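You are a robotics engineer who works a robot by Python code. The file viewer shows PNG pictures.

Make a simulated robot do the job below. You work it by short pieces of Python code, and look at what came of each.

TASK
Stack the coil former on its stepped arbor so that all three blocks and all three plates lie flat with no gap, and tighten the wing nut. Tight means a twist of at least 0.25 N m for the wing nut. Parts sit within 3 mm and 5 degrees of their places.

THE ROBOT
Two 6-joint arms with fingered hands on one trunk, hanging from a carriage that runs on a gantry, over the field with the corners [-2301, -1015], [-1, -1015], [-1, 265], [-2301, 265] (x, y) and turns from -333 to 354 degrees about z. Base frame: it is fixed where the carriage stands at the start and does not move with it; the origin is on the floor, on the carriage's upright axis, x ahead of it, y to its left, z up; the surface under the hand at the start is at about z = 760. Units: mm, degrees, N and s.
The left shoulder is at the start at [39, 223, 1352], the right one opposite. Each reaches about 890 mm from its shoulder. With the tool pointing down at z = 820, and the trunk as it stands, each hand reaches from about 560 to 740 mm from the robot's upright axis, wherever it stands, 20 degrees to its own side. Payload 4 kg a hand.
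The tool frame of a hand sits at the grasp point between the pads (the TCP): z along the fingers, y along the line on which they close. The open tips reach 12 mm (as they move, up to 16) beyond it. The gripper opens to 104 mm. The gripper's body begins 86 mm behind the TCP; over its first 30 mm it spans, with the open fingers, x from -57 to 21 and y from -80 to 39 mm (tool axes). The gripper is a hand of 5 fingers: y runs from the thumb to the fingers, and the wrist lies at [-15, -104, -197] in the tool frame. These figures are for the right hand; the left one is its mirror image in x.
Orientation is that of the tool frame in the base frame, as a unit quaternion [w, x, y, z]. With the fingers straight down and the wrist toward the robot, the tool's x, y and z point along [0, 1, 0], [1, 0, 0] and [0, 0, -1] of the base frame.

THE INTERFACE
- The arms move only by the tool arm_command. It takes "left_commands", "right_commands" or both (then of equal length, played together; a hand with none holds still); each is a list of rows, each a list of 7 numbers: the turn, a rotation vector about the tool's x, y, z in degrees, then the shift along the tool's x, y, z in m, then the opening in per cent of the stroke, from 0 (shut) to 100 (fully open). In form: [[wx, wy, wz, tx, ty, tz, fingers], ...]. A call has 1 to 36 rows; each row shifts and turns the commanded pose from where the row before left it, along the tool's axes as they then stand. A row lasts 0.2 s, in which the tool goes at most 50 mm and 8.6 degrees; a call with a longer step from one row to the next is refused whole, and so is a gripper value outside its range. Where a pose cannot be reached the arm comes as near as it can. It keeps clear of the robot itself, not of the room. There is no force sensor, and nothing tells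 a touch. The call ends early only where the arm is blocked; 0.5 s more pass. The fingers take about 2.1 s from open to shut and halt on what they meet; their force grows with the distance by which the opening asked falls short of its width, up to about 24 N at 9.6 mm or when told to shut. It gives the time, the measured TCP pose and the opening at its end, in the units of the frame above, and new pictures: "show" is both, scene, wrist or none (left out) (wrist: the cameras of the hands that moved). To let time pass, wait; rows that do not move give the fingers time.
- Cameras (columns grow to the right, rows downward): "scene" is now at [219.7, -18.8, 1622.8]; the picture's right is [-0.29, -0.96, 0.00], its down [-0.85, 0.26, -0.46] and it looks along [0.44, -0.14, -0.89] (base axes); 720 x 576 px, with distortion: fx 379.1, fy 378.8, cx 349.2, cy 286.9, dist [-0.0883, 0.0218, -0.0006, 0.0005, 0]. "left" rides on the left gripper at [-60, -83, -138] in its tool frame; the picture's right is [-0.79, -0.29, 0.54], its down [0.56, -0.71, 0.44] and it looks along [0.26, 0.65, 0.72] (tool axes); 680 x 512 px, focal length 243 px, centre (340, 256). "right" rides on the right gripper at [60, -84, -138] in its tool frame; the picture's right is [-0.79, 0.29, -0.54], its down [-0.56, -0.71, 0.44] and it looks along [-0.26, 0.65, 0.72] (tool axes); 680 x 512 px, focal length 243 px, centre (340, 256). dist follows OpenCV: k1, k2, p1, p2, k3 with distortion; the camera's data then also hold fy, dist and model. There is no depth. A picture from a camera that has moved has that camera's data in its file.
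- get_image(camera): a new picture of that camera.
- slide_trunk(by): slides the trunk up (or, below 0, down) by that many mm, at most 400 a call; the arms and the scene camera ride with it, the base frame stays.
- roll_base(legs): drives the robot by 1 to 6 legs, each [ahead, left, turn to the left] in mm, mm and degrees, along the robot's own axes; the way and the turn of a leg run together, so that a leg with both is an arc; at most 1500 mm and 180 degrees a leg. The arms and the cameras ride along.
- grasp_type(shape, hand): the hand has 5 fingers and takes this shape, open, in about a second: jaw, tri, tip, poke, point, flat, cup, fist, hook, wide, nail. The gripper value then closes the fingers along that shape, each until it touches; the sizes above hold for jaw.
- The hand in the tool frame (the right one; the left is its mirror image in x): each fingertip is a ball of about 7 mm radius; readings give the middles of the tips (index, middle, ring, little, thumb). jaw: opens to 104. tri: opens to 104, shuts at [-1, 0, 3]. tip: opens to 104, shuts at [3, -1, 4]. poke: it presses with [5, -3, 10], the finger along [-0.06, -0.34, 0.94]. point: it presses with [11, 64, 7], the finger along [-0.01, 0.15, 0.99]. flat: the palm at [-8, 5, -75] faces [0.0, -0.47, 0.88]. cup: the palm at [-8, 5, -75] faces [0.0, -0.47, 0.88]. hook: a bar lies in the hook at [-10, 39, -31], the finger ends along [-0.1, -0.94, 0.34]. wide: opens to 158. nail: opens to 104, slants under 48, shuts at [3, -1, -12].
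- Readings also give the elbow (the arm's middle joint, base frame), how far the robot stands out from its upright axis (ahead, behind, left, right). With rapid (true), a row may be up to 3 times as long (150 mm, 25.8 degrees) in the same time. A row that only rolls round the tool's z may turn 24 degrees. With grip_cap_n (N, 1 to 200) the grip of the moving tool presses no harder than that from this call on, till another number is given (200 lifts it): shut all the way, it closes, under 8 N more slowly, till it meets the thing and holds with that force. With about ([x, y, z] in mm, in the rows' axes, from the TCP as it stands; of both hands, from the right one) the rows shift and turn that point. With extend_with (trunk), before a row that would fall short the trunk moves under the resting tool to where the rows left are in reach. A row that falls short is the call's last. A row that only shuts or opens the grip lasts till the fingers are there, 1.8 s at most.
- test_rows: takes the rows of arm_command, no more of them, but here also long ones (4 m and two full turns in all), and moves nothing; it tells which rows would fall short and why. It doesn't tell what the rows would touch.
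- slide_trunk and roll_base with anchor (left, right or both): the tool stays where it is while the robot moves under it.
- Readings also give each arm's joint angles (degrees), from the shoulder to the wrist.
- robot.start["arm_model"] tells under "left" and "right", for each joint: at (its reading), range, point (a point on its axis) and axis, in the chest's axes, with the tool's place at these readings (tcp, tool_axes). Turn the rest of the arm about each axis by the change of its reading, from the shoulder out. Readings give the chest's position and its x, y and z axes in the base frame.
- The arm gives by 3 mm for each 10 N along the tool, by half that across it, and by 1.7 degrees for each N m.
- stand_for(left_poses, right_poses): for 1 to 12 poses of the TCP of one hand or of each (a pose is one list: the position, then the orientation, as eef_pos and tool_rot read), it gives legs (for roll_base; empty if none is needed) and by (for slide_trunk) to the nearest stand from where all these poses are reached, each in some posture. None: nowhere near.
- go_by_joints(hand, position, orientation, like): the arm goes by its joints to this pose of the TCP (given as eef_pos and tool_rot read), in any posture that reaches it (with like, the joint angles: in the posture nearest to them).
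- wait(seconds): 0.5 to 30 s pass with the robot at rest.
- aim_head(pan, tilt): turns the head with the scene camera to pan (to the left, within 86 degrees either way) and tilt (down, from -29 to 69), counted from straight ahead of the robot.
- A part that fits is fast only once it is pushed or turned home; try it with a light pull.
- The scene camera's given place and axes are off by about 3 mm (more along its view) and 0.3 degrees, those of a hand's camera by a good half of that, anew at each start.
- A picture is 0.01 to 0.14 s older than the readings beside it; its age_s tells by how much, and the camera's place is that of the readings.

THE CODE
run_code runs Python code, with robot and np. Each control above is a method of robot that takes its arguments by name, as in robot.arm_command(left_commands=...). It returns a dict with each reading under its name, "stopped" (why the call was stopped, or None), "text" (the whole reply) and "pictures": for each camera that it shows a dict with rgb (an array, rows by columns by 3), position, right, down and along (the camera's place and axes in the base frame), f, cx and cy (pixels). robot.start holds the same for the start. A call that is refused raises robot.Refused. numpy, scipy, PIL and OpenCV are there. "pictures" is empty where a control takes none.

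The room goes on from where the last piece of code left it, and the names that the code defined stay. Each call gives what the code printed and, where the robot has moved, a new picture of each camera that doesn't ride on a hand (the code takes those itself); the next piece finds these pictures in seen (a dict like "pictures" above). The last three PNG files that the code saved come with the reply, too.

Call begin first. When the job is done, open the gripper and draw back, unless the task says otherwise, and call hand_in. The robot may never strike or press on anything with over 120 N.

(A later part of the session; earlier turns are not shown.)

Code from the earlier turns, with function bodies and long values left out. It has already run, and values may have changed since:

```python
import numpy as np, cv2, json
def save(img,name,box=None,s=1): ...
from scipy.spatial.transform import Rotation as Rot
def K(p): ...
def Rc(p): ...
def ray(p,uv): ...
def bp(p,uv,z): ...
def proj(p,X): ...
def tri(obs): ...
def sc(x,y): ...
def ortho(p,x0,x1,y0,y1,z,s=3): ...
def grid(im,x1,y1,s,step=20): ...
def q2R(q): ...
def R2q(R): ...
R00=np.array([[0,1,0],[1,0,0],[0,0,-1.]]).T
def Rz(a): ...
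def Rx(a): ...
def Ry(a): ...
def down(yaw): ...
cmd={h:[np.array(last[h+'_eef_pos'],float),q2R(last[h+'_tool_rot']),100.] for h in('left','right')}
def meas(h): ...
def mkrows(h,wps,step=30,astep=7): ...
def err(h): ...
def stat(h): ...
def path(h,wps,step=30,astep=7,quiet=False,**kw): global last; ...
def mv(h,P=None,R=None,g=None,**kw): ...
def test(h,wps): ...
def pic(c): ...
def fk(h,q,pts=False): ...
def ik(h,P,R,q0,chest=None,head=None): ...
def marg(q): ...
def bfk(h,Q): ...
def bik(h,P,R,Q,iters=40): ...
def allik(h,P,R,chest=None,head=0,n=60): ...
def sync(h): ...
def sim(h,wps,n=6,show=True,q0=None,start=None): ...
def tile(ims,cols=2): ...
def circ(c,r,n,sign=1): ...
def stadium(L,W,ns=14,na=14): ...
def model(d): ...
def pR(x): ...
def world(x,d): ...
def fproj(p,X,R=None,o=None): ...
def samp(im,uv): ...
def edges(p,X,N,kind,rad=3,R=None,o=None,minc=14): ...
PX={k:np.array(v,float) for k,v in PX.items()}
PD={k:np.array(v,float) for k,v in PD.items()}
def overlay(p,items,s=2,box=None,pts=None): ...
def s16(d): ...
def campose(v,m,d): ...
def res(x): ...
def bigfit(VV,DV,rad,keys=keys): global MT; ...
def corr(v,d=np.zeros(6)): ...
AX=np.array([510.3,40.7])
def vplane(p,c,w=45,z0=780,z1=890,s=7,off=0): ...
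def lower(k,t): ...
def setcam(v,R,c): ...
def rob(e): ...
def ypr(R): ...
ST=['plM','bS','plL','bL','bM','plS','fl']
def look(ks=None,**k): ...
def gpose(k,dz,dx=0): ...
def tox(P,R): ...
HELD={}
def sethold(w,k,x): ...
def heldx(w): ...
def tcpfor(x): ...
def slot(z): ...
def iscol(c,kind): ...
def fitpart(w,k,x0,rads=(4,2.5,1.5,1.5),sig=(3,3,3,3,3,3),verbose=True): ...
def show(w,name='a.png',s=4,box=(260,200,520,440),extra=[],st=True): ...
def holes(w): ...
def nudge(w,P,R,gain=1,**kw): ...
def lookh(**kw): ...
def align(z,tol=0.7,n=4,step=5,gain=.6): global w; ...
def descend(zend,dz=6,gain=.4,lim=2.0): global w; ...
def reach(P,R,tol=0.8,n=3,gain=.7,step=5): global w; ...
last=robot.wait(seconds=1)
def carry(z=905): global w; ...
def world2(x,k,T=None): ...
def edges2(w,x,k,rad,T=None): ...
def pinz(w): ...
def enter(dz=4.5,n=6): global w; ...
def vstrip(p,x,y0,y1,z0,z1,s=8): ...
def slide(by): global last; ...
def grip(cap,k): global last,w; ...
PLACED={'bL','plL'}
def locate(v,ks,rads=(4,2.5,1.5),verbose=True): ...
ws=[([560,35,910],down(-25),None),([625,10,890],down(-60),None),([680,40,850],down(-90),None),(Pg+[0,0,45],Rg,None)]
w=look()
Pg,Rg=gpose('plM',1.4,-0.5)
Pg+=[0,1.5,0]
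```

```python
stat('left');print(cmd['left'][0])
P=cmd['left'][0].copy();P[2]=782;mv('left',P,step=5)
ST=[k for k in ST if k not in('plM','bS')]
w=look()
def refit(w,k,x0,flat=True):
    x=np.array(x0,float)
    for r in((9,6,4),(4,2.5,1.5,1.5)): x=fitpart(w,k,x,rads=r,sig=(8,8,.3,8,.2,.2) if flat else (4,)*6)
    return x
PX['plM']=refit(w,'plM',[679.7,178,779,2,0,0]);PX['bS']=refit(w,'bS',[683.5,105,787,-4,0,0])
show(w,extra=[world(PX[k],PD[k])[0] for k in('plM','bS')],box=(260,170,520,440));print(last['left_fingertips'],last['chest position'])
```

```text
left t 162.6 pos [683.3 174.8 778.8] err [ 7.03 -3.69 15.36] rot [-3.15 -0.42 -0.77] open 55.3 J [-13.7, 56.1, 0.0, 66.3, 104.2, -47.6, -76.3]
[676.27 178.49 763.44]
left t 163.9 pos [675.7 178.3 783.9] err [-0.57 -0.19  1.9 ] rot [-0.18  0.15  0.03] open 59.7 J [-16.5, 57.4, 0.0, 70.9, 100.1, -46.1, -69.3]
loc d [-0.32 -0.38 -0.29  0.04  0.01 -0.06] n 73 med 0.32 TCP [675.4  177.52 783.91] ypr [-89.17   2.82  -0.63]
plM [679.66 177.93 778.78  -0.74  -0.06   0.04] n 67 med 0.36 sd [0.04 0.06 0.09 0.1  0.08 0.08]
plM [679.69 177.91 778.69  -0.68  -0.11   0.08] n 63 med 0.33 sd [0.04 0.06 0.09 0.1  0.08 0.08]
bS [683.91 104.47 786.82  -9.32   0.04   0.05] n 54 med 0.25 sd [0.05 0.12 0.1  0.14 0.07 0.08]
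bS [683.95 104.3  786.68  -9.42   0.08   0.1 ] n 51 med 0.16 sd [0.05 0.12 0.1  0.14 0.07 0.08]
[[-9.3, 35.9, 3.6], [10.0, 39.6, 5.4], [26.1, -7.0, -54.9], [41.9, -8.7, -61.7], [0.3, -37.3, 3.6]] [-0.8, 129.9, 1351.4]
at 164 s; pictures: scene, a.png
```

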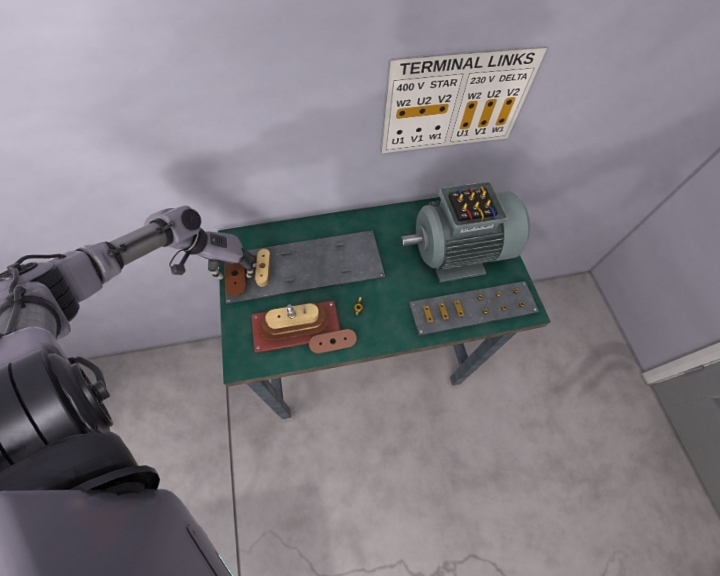

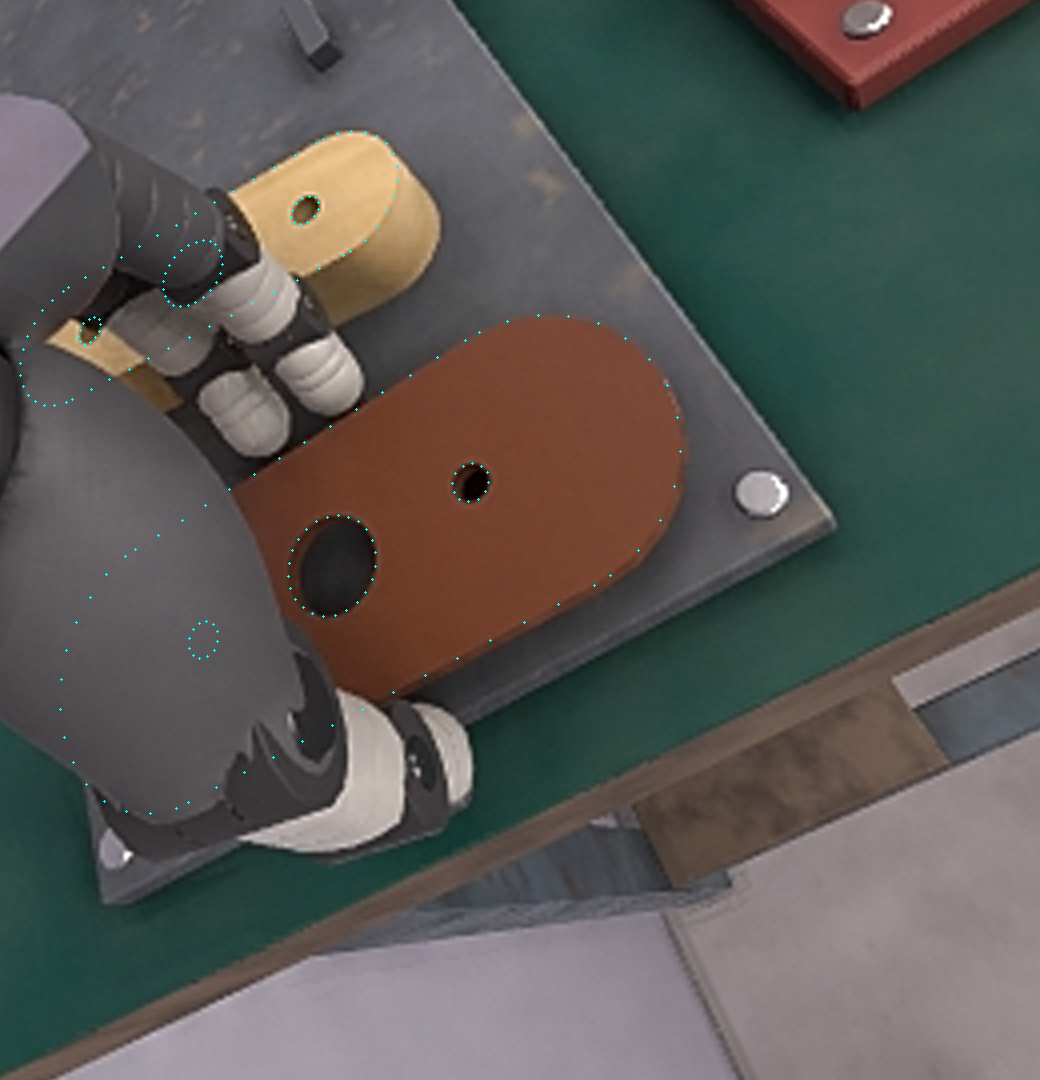

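```python
_nudge=nudge
def nudge(w,P,R,gain=1,**kw):
    lag=cmd['left'][0]-w['P']
    if np.abs(lag).max()>4.2: raise RuntimeError('lag %s'%lag)
    return _nudge(w,P,R,gain,**kw)
PX['plM'][[2,4,5]]=[778.9,0,0];ST+=['plM','bS']
Pg,Rg=gpose('plM',1.6,-0.5);Pg+=[0,0.5,0]
nudge(w,Pg+[0,0,3.5],Rg,step=2,astep=1.5);w=look()
reach(Pg,Rg,step=2,n=2);print(Pg,cmd['left'][0],last['left_fingertips']);show(w)
```

```text
left t 164.9 pos [678.6 179.1 782.7] err [-1.46 -0.3   0.61] rot [0.01 0.35 0.18] open 58.9 J [-15.4, 57.4, 0.0, 67.7, 105.4, -47.1, -76.3]
loc d [ 0.28  0.22  0.69 -0.03  0.03 -0.05] n 180 med 0.25 TCP [678.   178.49 782.93] ypr [-90.44   0.29  -0.03]
loc d [ 0.75 -1.32  0.63 -0.04 -0.05 -0.04] n 182 med 0.23 TCP [678.97 178.47 780.53] ypr [-90.94   0.22  -0.07]
[679.19 178.42 780.5 ] [680.89 179.35 779.66] [[-9.3, 35.9, 3.6], [10.4, 36.3, 4.0], [26.1, -7.0, -54.9], [41.9, -8.7, -61.7], [0.3, -37.3, 3.6]]
at 165 s; pictures: scene, a.png
```

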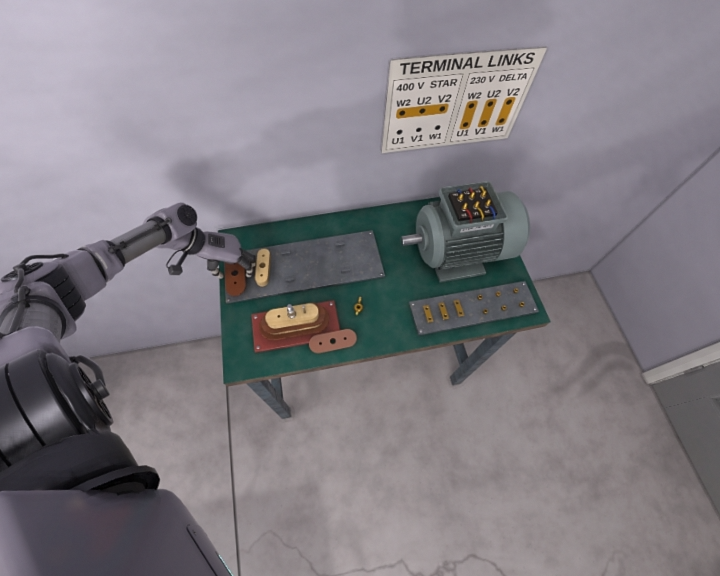

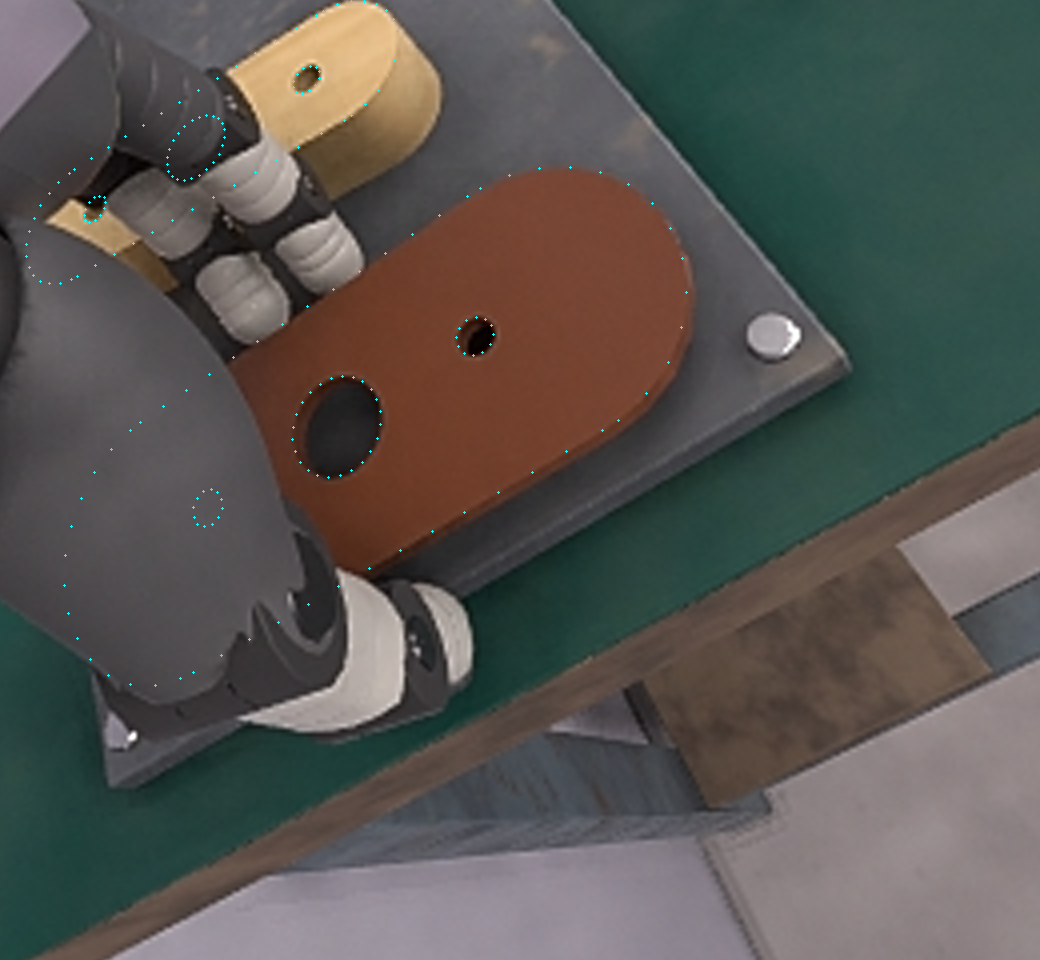

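```python
ST.remove('plM');grip(12,'plM')
mv('left',cmd['left'][0]+[0,0,6],step=3,quiet=True);w=lookh()
mv('left',cmd['left'][0]+[0,0,22],step=8,quiet=True);w=lookh();print(last['left_opening'],last['left_fingertips']);show(w)
```

```text
44.1 [[-8.6, 28.9, 3.8], [10.1, 29.9, 4.1], [26.8, -4.7, -65.9], [43.3, -8.1, -70.6], [0.3, -32.2, 2.6]]
plM [679.47 179.74 778.67   0.35  -1.04   0.47] n 66 med 0.33 sd [0.05 0.11 0.17 0.21 0.28 0.21]
 in hand [ 0.6  -1.2   1.65] 
plM [679.87 179.93 784.92   0.29  -0.95   0.79] inhand [ 0.61 -1.17  1.63] [91.13 -0.99  0.44] cmd-seen [ 1.65  0.59 -0.88]
plM [679.79 180.41 805.38  -0.01  -0.35   0.58] inhand [ 0.71 -0.97  2.07] [90.78 -0.38  0.26] cmd-seen [ 1.82 -0.09  0.21]
44.1 [[-8.6, 28.9, 3.8], [10.1, 29.9, 4.1], [26.8, -4.7, -65.9], [43.3, -8.1, -70.6], [0.3, -32.2, 2.6]]
at 170 s; pictures: scene, a.png
```

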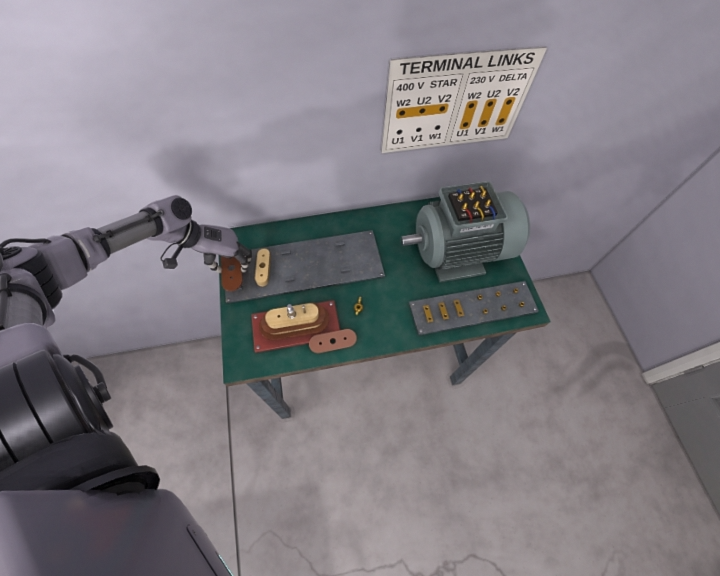

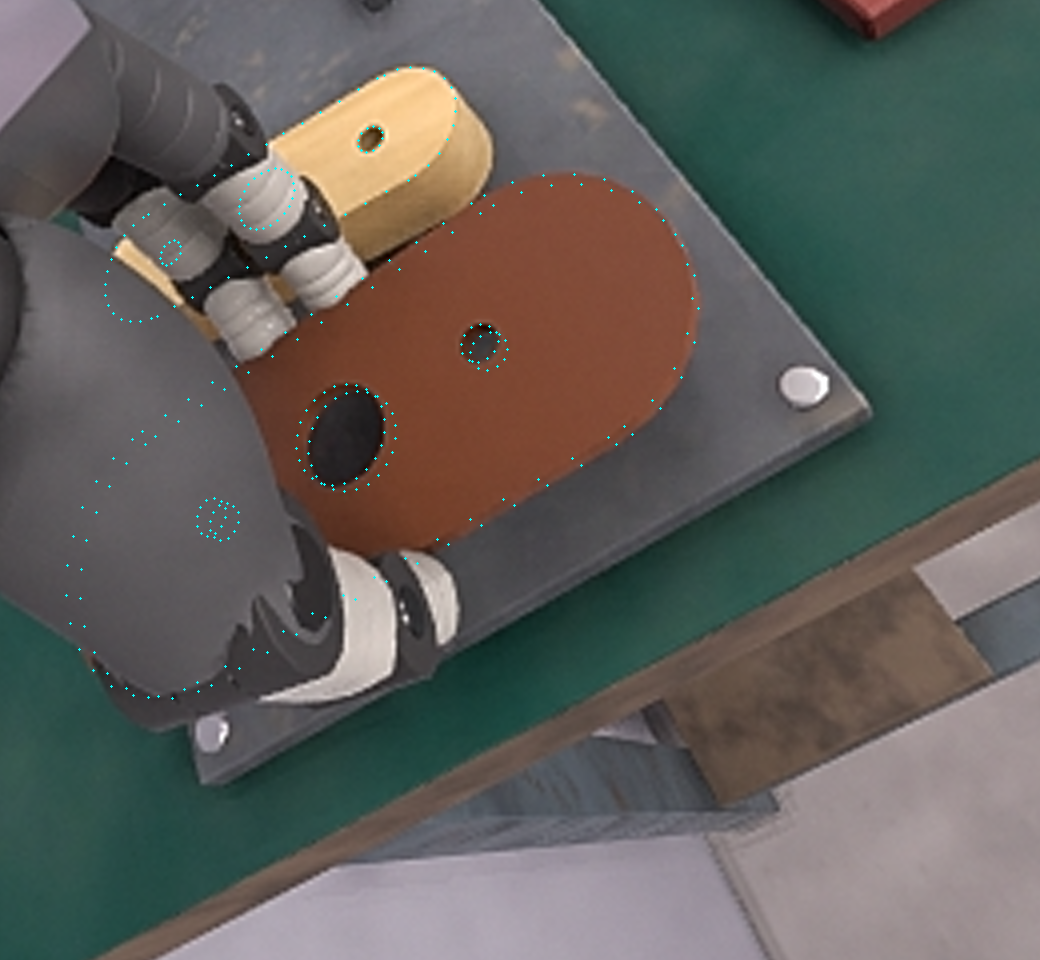

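```python
path('left',[(cmd['left'][0]+[0,0,40],None,None),([680,40,880],None,None)],step=20)
carry(900)
align(886,n=1,gain=.8);align(875,n=1,gain=.7);print(align(870.3,tol=.6));show(w)
```

```text
left t 172.6 pos [678.2  40.2 879.6] err [-1.8  0.2 -0.4] rot [ 0.21  0.37 -0.11] open 44.2 J [-5.2, 55.9, 0.0, 87.2, 80.7, -54.3, -43.7]
left t 177.0 pos [511.2  41.1 903.2] err [-0.05  1.1   1.12] rot [-0.19  0.35  0.13] open 44.1 J [-16.8, 9.7, 0.0, 121.9, -22.6, -86.5, 60.3]
plM [510.04  40.35 900.92  90.34   0.06   0.86] inhand [ 0.84 -1.38  1.74] [91.01 -0.48  0.67] cmd-seen [-0.17  0.48 -0.59]
  underside z 897.0  centre err [-0.32 -0.35] pin err [-0.2  -0.35] tilt [0.06 0.86]
plM [509.41  41.13 886.56  90.35  -0.39   0.62] inhand [ 0.75 -1.57  1.48] [91.06 -0.52  1.02] cmd-seen [ 0.47 -0.09 -0.88]
  underside z 882.7  centre err [-0.93  0.45] pin err [-0.8   0.46] tilt [-0.39  0.62]
plM [510.3   40.97 875.13  89.82   0.1   -0.02] inhand [ 0.75 -1.57  1.52] [91.09 -0.55  0.86] cmd-seen [ 0.22 -0.24 -1.04]
  underside z 871.2  centre err [-0.    0.26] pin err [-0.15  0.27] tilt [ 0.1  -0.02]
plM [510.08  39.98 869.77  89.53   0.47   0.22] inhand [ 0.78 -1.4   1.66] [90.74 -0.23  1.07] cmd-seen [ 0.6   0.61 -0.64]
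  underside z 865.9  centre err [-0.23 -0.75] pin err [-0.52 -0.75] tilt [0.47 0.22]
plM [510.31  41.25 869.81  90.06   0.12  -0.41] inhand [ 0.77 -1.47  1.65] [90.86 -0.21  1.04] cmd-seen [ 0.44 -0.23 -0.16]
  underside z 865.9  centre err [0.04 0.54] pin err [0.02 0.54] tilt [ 0.12 -0.41]
True
at 180 s; pictures: scene, a.png
```

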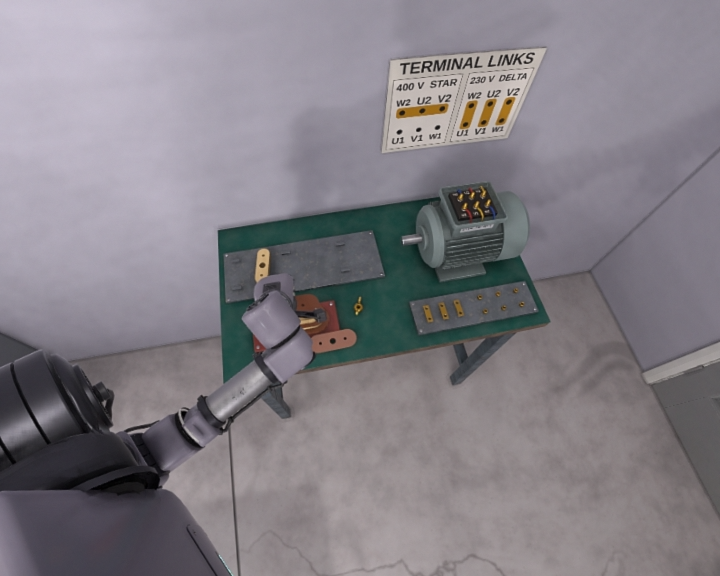

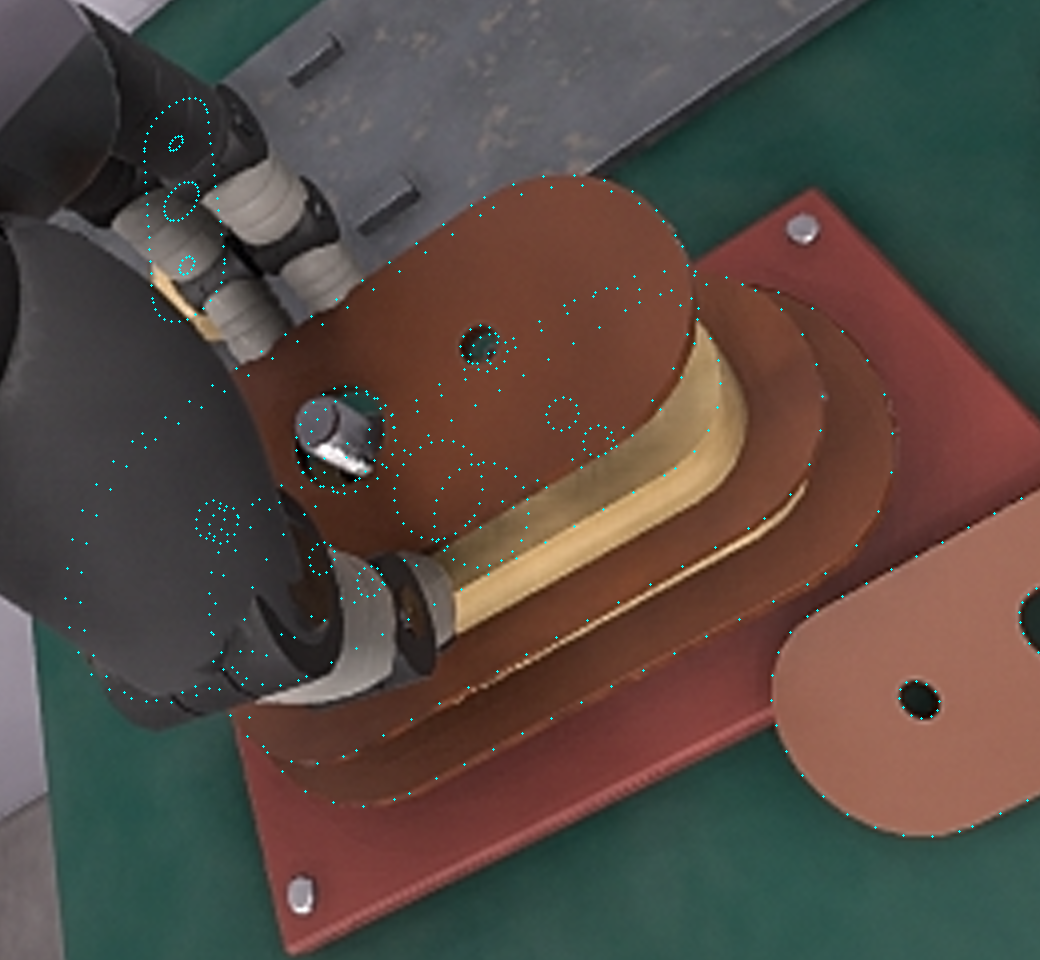

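```python
if enter(dz=4):
    if descend(844,dz=6): print(descend(837.2,dz=2.5))
show(w,st=False)
```

```text
underside z 865.9  centre err [0.04 0.54] pin err [0.02 0.54] tilt [ 0.12 -0.41]
plM [510.69  40.42 866.28  89.54   3.45  -0.52] inhand [ 1.05 -1.3   1.59] [90.46  3.09  0.99] cmd-seen [ 0.24  0.49 -0.56]
  underside z 862.4  centre err [ 0.42 -0.51] pin err [ 0.13 -0.46] tilt [ 3.45 -0.52]
  pin end z 864.2
plM [510.85  41.27 866.17  89.68   3.36  -0.52] inhand [ 0.99 -1.29  1.74] [90.51  3.12  0.87] cmd-seen [-0.01 -0.09 -0.6 ]
  underside z 862.3  centre err [0.59 0.34] pin err [0.37 0.39] tilt [ 3.36 -0.52]
  pin end z 864.0
plM [510.84  41.22 866.24  89.69   3.37  -0.6 ] inhand [ 1.   -1.28  1.78] [90.51  3.13  0.78] cmd-seen [-0.25 -0.31 -0.7 ]
  underside z 862.3  centre err [0.58 0.29] pin err [0.37 0.34] tilt [ 3.37 -0.6 ]
  pin end z 864.1
plM [510.7   40.52 865.71  89.4    3.5   -0.36] inhand [ 1.04 -1.4   1.66] [90.31  3.16  1.07] cmd-seen [-0.48  0.2  -0.06]
  underside z 861.8  centre err [ 0.42 -0.42] pin err [ 0.06 -0.37] tilt [ 3.5  -0.36]
  pin end z 863.6
plM [510.7   40.54 865.59  89.25   3.83  -0.37] inhand [ 1.05 -1.34  1.74] [90.15  3.49  1.06] cmd-seen [-0.47  0.44 -0.02]
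  underside z 861.7  centre err [ 0.42 -0.42] pin err [-0.02 -0.35] tilt [ 3.83 -0.37]
  pin end z 863.7
plM [510.62  40.32 865.2   89.47   1.44  -0.1 ] inhand [ 0.86 -1.41  2.  ] [90.32  1.09  1.3 ] cmd-seen [-0.45  0.71  0.11]
  underside z 861.3  centre err [ 0.33 -0.48] pin err [ 0.01 -0.47] tilt [ 1.44 -0.1 ]
  pin end z 862.0
plM [509.76  41.13 860.59  89.26   0.72   0.63] inhand [ 0.82 -1.58  1.18] [90.04  0.92  1.66] cmd-seen [ 0.08  0.02 -0.47]
  underside z 856.7  centre err [-0.58  0.39] pin err [-1.01  0.39] tilt [0.72 0.63]
plM [509.32  40.07 853.24  89.86   0.32  -0.44] inhand [ 0.71 -1.44  1.88] [90.3   0.74  0.94] cmd-seen [0.91 0.8  0.19]
  underside z 849.3  centre err [-0.96 -0.65] pin err [-1.08 -0.65] tilt [ 0.32 -0.44]
plM [510.37  40.97 848.34  90.85  -0.6   -3.25] inhand [ 0.76 -1.53  1.54] [91.31 -0.03 -1.88] cmd-seen [ 0.16  0.2  -0.59]
  underside z 844.4  centre err [0.29 0.32] pin err [0.68 0.32] tilt [-0.6  -3.25]
resist
at 185 s; pictures: scene, a.png
```

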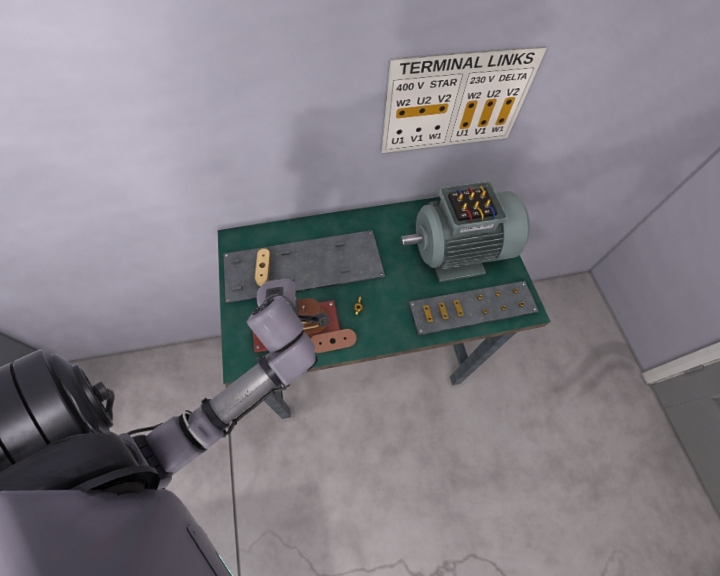

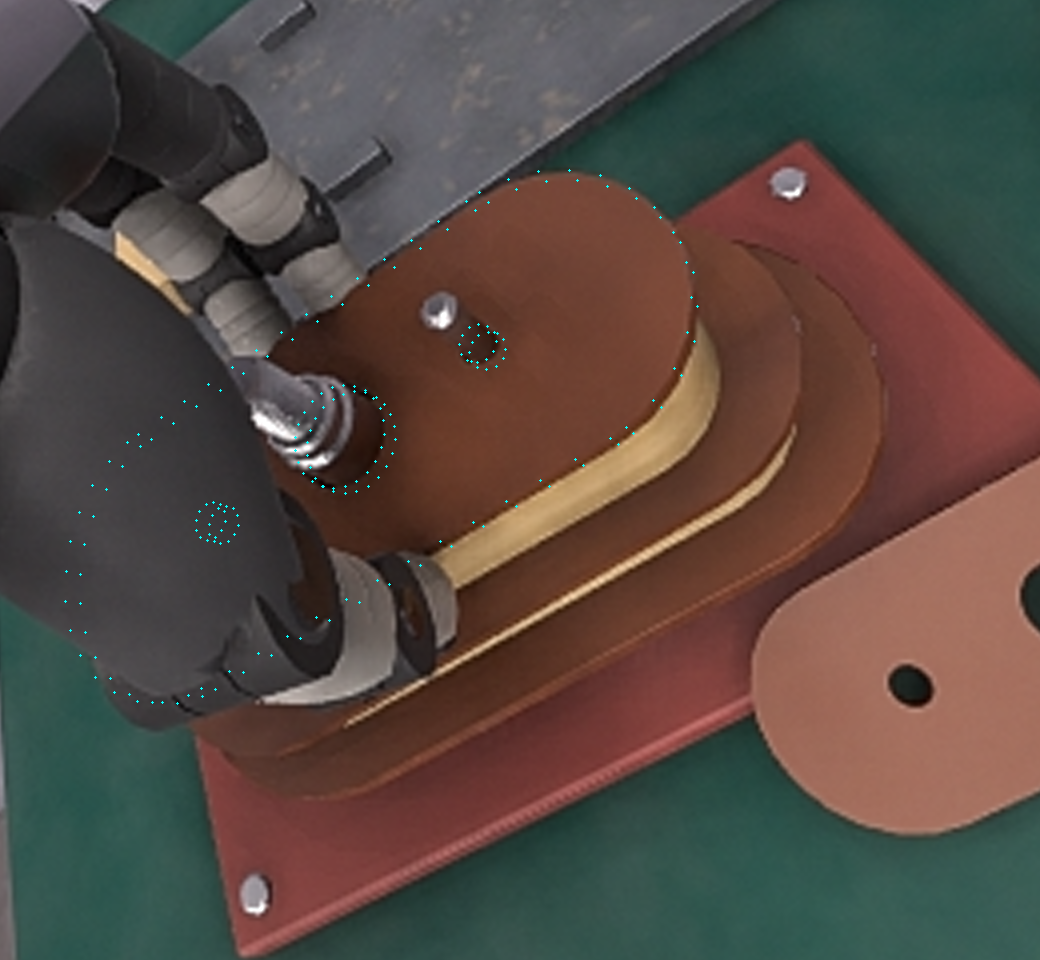

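```python
HELD['R']=R00.T@Rot.from_euler('ZYX',[90.4,0.7,1.0],degrees=True).as_matrix();HELD['p']=np.array([.75,-1.45,1.7])
_lookh=lookh
SIG=[(3,3,3,3,3,.15)]
def lookh(): return _lookh(sig=SIG[0])
BIAS=np.array([-.35,0])
def slot(z): return np.array([AX[0]+BIAS[0],AX[1]+BIAS[1],z,90,0,0.])
w=lookh();holes(w)
if descend(842,dz=4): print(descend(837.2,dz=2.5))
show(w,st=False)
```

```text
plM [510.3   40.92 847.94  90.02   0.74  -0.34] inhand [ 0.7  -1.6   1.93] [90.5   1.33  1.02] cmd-seen [ 0.17  0.19 -0.58]
  underside z 844.0  centre err [0.02 0.17] pin err [-0.02  0.17] tilt [ 0.74 -0.34]
plM [510.59  39.93 843.61  89.8    1.3   -0.33] inhand [ 0.95 -1.5   1.99] [90.31  2.34  1.  ] cmd-seen [-0.16  1.35 -0.32]
  underside z 839.7  centre err [ 0.32 -0.86] pin err [ 0.16 -0.85] tilt [ 1.3  -0.33]
plM [510.48  40.81 842.79  89.99  -1.19   0.11] inhand [ 0.78 -1.5   1.74] [90.57  0.51  1.  ] cmd-seen [-0.31  0.61 -0.87]
  underside z 838.9  centre err [0.17 0.2 ] pin err [0.12 0.2 ] tilt [-1.19  0.11]
plM [509.44  40.13 840.19  91.2   -0.27   0.13] inhand [ 0.32 -2.12  1.81] [91.28  0.96  0.99] cmd-seen [-0.12  0.78 -0.86]
  underside z 836.3  centre err [-0.87 -0.55] pin err [-0.3  -0.54] tilt [-0.27  0.13]
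plM [509.33  40.77 839.84  91.71  -0.57  -0.39] inhand [ 0.25 -2.09  0.52] [92.21  0.46  0.99] cmd-seen [ 0.21  0.27 -1.73]
  underside z 835.9  centre err [-0.94  0.11] pin err [-0.11  0.12] tilt [-0.57 -0.39]
resist
False
at 188 s; pictures: scene, a.png
```

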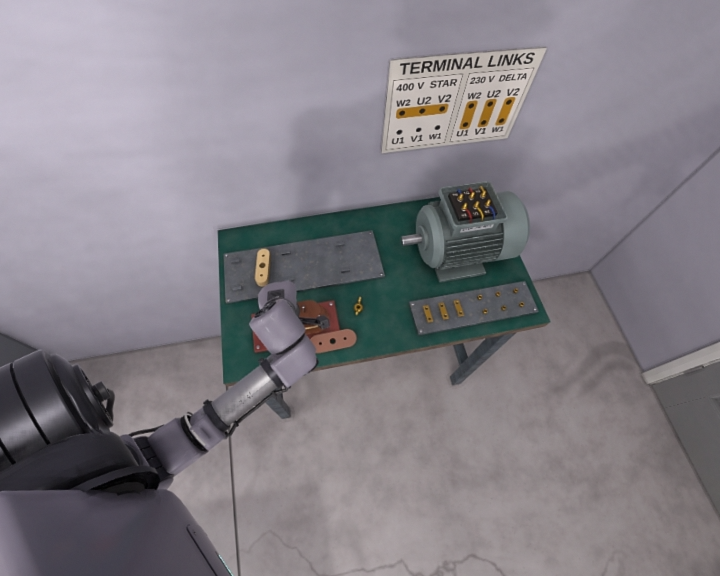

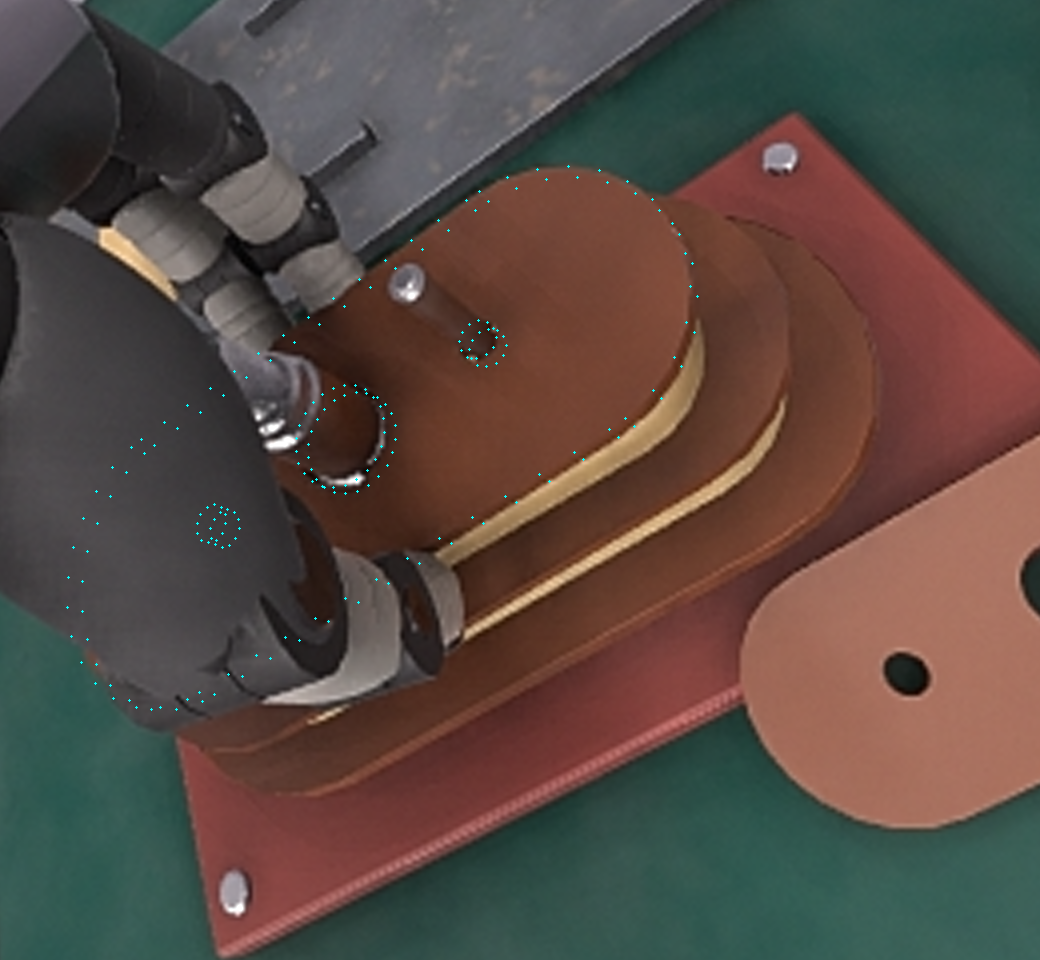

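```python
BIAS[:]=0
for i in range(4):
    a,b=holes(w)
    mv('left',cmd['left'][0]-np.r_[a*.8,0],step=2,quiet=True);w=lookh()
    if w['x'][2]<838.9: break
holes(w);show(w,st=False);print(last['left_fingertips'])
```

```text
underside z 835.9  centre err [-0.94  0.11] pin err [-0.11  0.12] tilt [-0.57 -0.39]
plM [509.84  40.64 839.83  90.78  -0.6   -0.26] inhand [ 0.4  -1.95  0.04] [91.34  0.49  1.  ] cmd-seen [ 0.59  0.45 -1.23]
  underside z 835.9  centre err [-0.44 -0.02] pin err [-0.09 -0.01] tilt [-0.6  -0.26]
plM [510.26  40.74 839.08  90.19   0.26  -0.2 ] inhand [ 0.55 -1.59  0.86] [90.77  1.34  1.01] cmd-seen [ 0.89  0.53 -1.28]
  underside z 835.2  centre err [-0.03  0.02] pin err [0.02 0.02] tilt [ 0.26 -0.2 ]
plM [510.35  40.65 838.81  90.25   0.19  -0.23] inhand [ 0.7  -1.55  1.08] [90.81  1.28  0.99] cmd-seen [ 0.87  0.75 -1.23]
  underside z 834.9  centre err [ 0.07 -0.06] pin err [ 0.15 -0.06] tilt [ 0.19 -0.23]
[[-8.6, 28.9, 3.8], [10.1, 29.6, 3.0], [26.8, -4.7, -65.9], [42.9, -7.2, -69.8], [-0.2, -32.2, 2.5]]
at 189 s; pictures: scene, a.png
```

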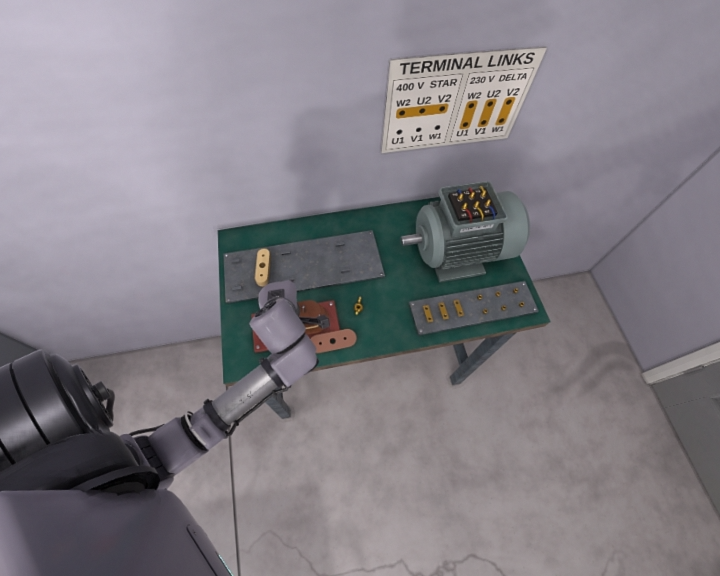

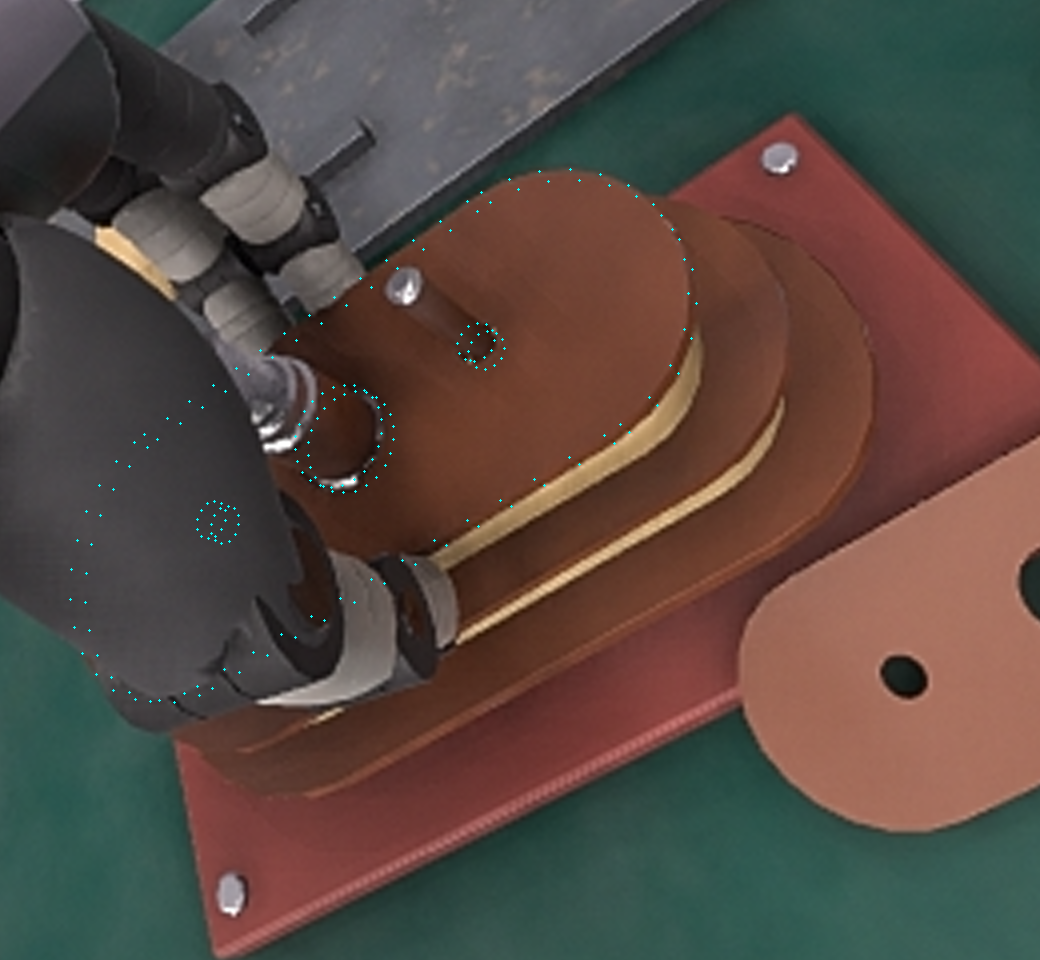

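```python
for i in range(2):
    mv('left',cmd['left'][0]-[0,0,1.2],step=2,quiet=True);w=lookh();holes(w)
show(w,st=False)
```

```text
plM [510.55  40.81 838.29  90.31  -0.23  -0.19] inhand [ 0.69 -1.52  0.49] [90.82  0.75  1.01] cmd-seen [ 0.69  0.58 -1.32]
  underside z 834.4  centre err [0.26 0.12] pin err [0.37 0.12] tilt [-0.23 -0.19]
plM [510.47  39.87 837.45  89.39  -0.08  -0.26] inhand [-0.23 -0.88 -0.77] [89.91  1.09  0.99] cmd-seen [ 1.38  0.55 -0.43]
  underside z 833.5  centre err [ 0.18 -0.82] pin err [-0.18 -0.82] tilt [-0.08 -0.26]
at 190 s; pictures: scene, a.png
```

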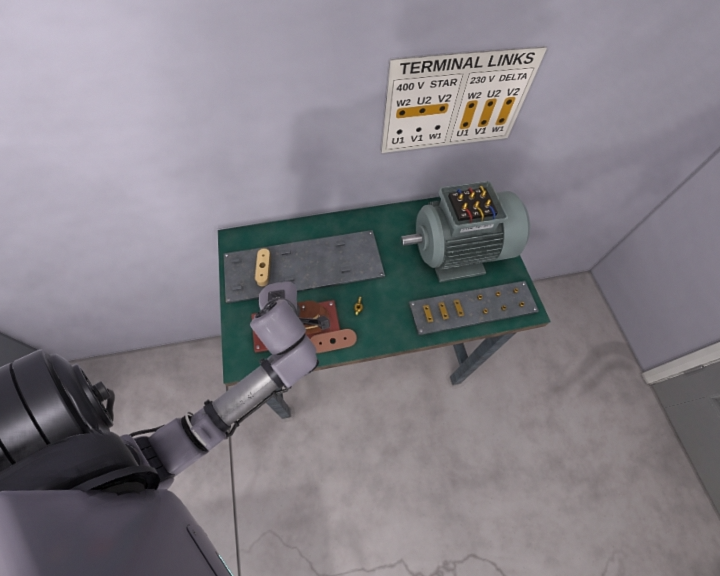

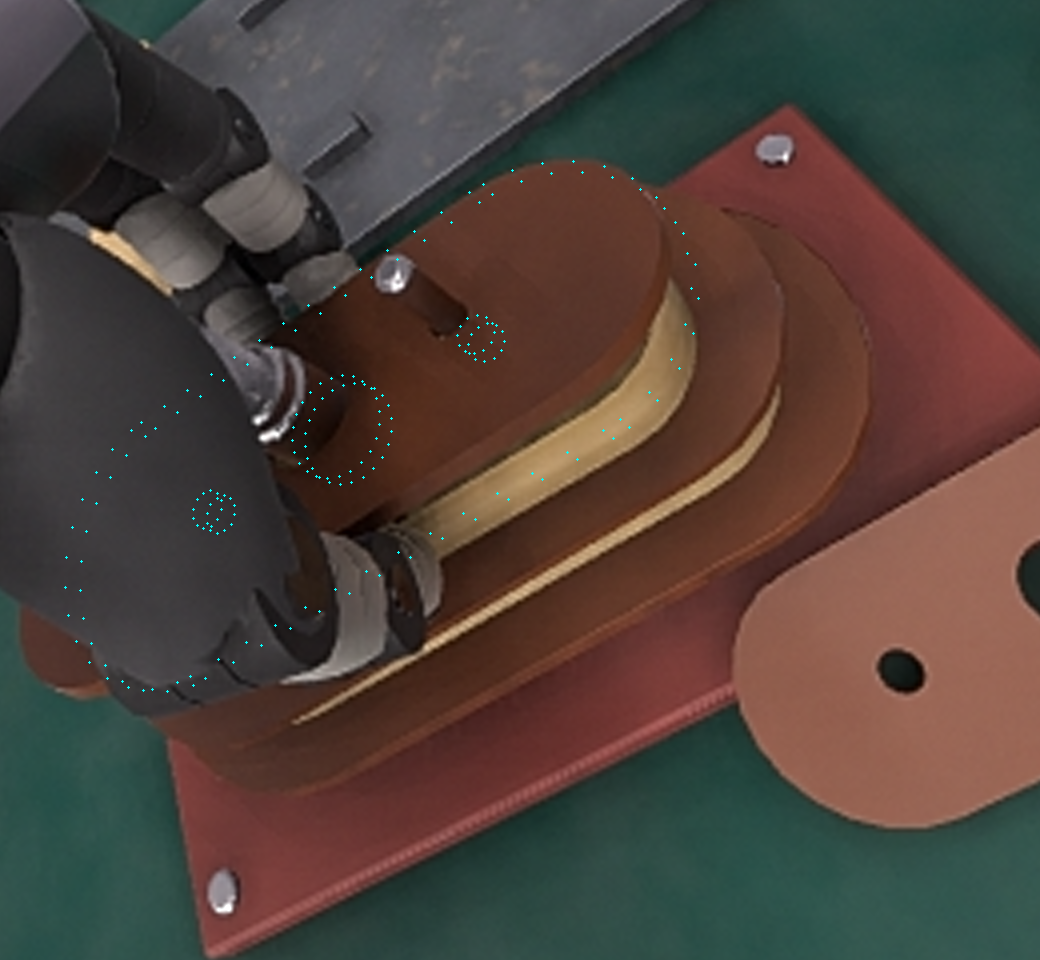

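```python
print(last['left_opening'],last['left_fingertips'])
path('left',[(None,None,g) for g in(36,42,48,54,60,66)]);last=robot.wait(seconds=1)
w=look();x=fitpart(w,'plM',slot(837.3),sig=(3,3,3,3,1,1));show(w,st=False,extra=[world2(x,'plM')[0]])
```

```text
40.5 [[-8.6, 25.7, 3.9], [10.2, 25.9, 3.0], [26.8, -4.7, -65.9], [42.9, -7.2, -69.8], [1.4, -26.9, 1.8]]
left t 193.2 pos [512.3  40.  836.5] err [-0.44 -0.67  0.22] rot [0.16 0.07 0.13] open 66.8 J [-17.6, 6.6, 0.0, 109.5, -28.3, -74.5, 64.3]
loc d [ 0.48 -0.03  0.13 -0.   -0.15  0.11] n 174 med 0.26 TCP [512.58  39.97 836.97] ypr [-0.54 -1.41  1.16]
plM [510.61  40.89 837.98  88.81   0.15  -0.37] n 40 med 0.33 sd [0.14 0.06 0.25 0.2  0.29 0.22]
at 194 s; pictures: scene, a.png
```

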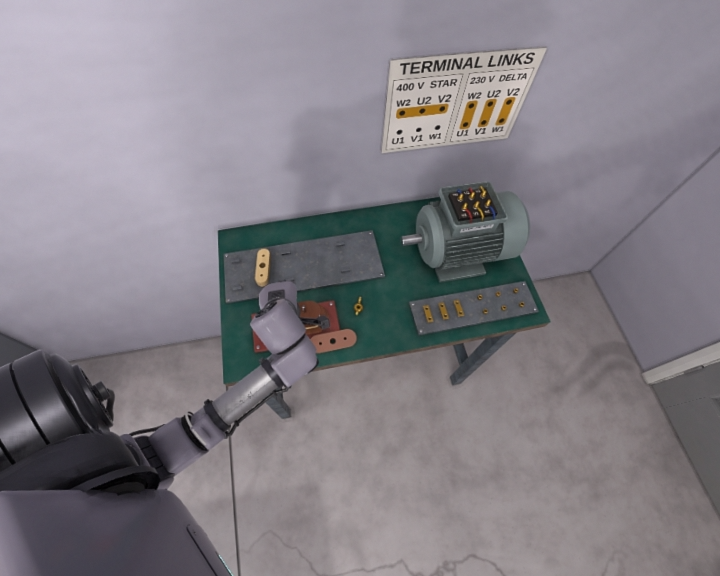

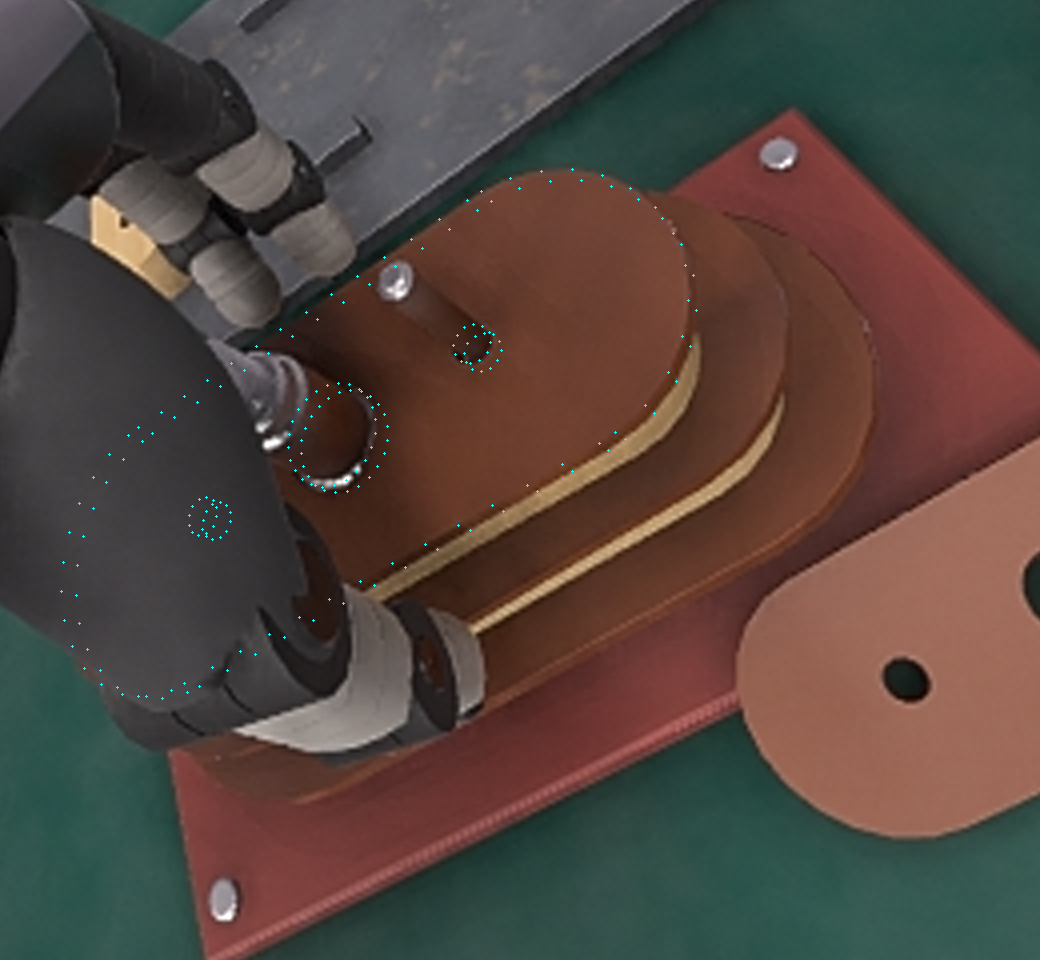

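```python
PX['plM']=x.copy()
mv('left',cmd['left'][0]*[1,1,0]+[0,0,905],step=15);w=look();fitpart(w,'plM',PX['plM'],sig=(3,3,3,3,1,1))
ws=[([560,35,910],down(-25),None),([625,10,890],down(-60),None),([690,20,815],down(-95),47)]
path('left',ws,step=25,astep=6)
w=look(['fl','plL','bM','plS','bS']);WS=w;fitpart(w,'plM',PX['plM'],sig=(3,3,3,3,1,1))
save(np.hstack([vstrip(w,510.3+d,5,35,780,850,10) for d in(25.0,19.9,29.3,23.9)]),'a.png')
save(w['rgb'],'b.png',(440,0,680,340),3)
```

```text
left t 195.7 pos [512.5  41.9 906.5] err [-0.24  1.23  1.5 ] rot [0.16 0.07 0.13] open 66.9 J [-16.1, 8.5, 0.0, 121.3, -25.5, -86.7, 58.8]
loc d [ 0.47 -0.22  0.08 -0.03 -0.12  0.01] n 170 med 0.23 TCP [513.37  41.1  906.03] ypr [-0.51 -1.29  1.15]
plM [509.93  40.72 839.84  88.82   0.08  -0.62] n 67 med 0.4 sd [0.09 0.06 0.22 0.13 0.25 0.25]
left t 199.5 pos [688.3  20.2 813.4] err [-1.7  0.2 -1.6] rot [-0.2   0.7  -0.16] open 49.2 J [8.9, 43.1, 0.0, 67.0, 76.3, -61.7, -62.5]
loc d [ 0.29  1.6   0.71  0.18 -0.06  0.02] n 130 med 0.21 TCP [688.13  21.53 813.58] ypr [-95.05  -0.12  -0.58]
plM [511.27  41.75 837.78  89.08   0.16  -0.41] n 47 med 0.35 sd [0.27 0.17 0.27 0.13 0.13 0.13]
at 200 s; pictures: scene, a.png, b.png
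```

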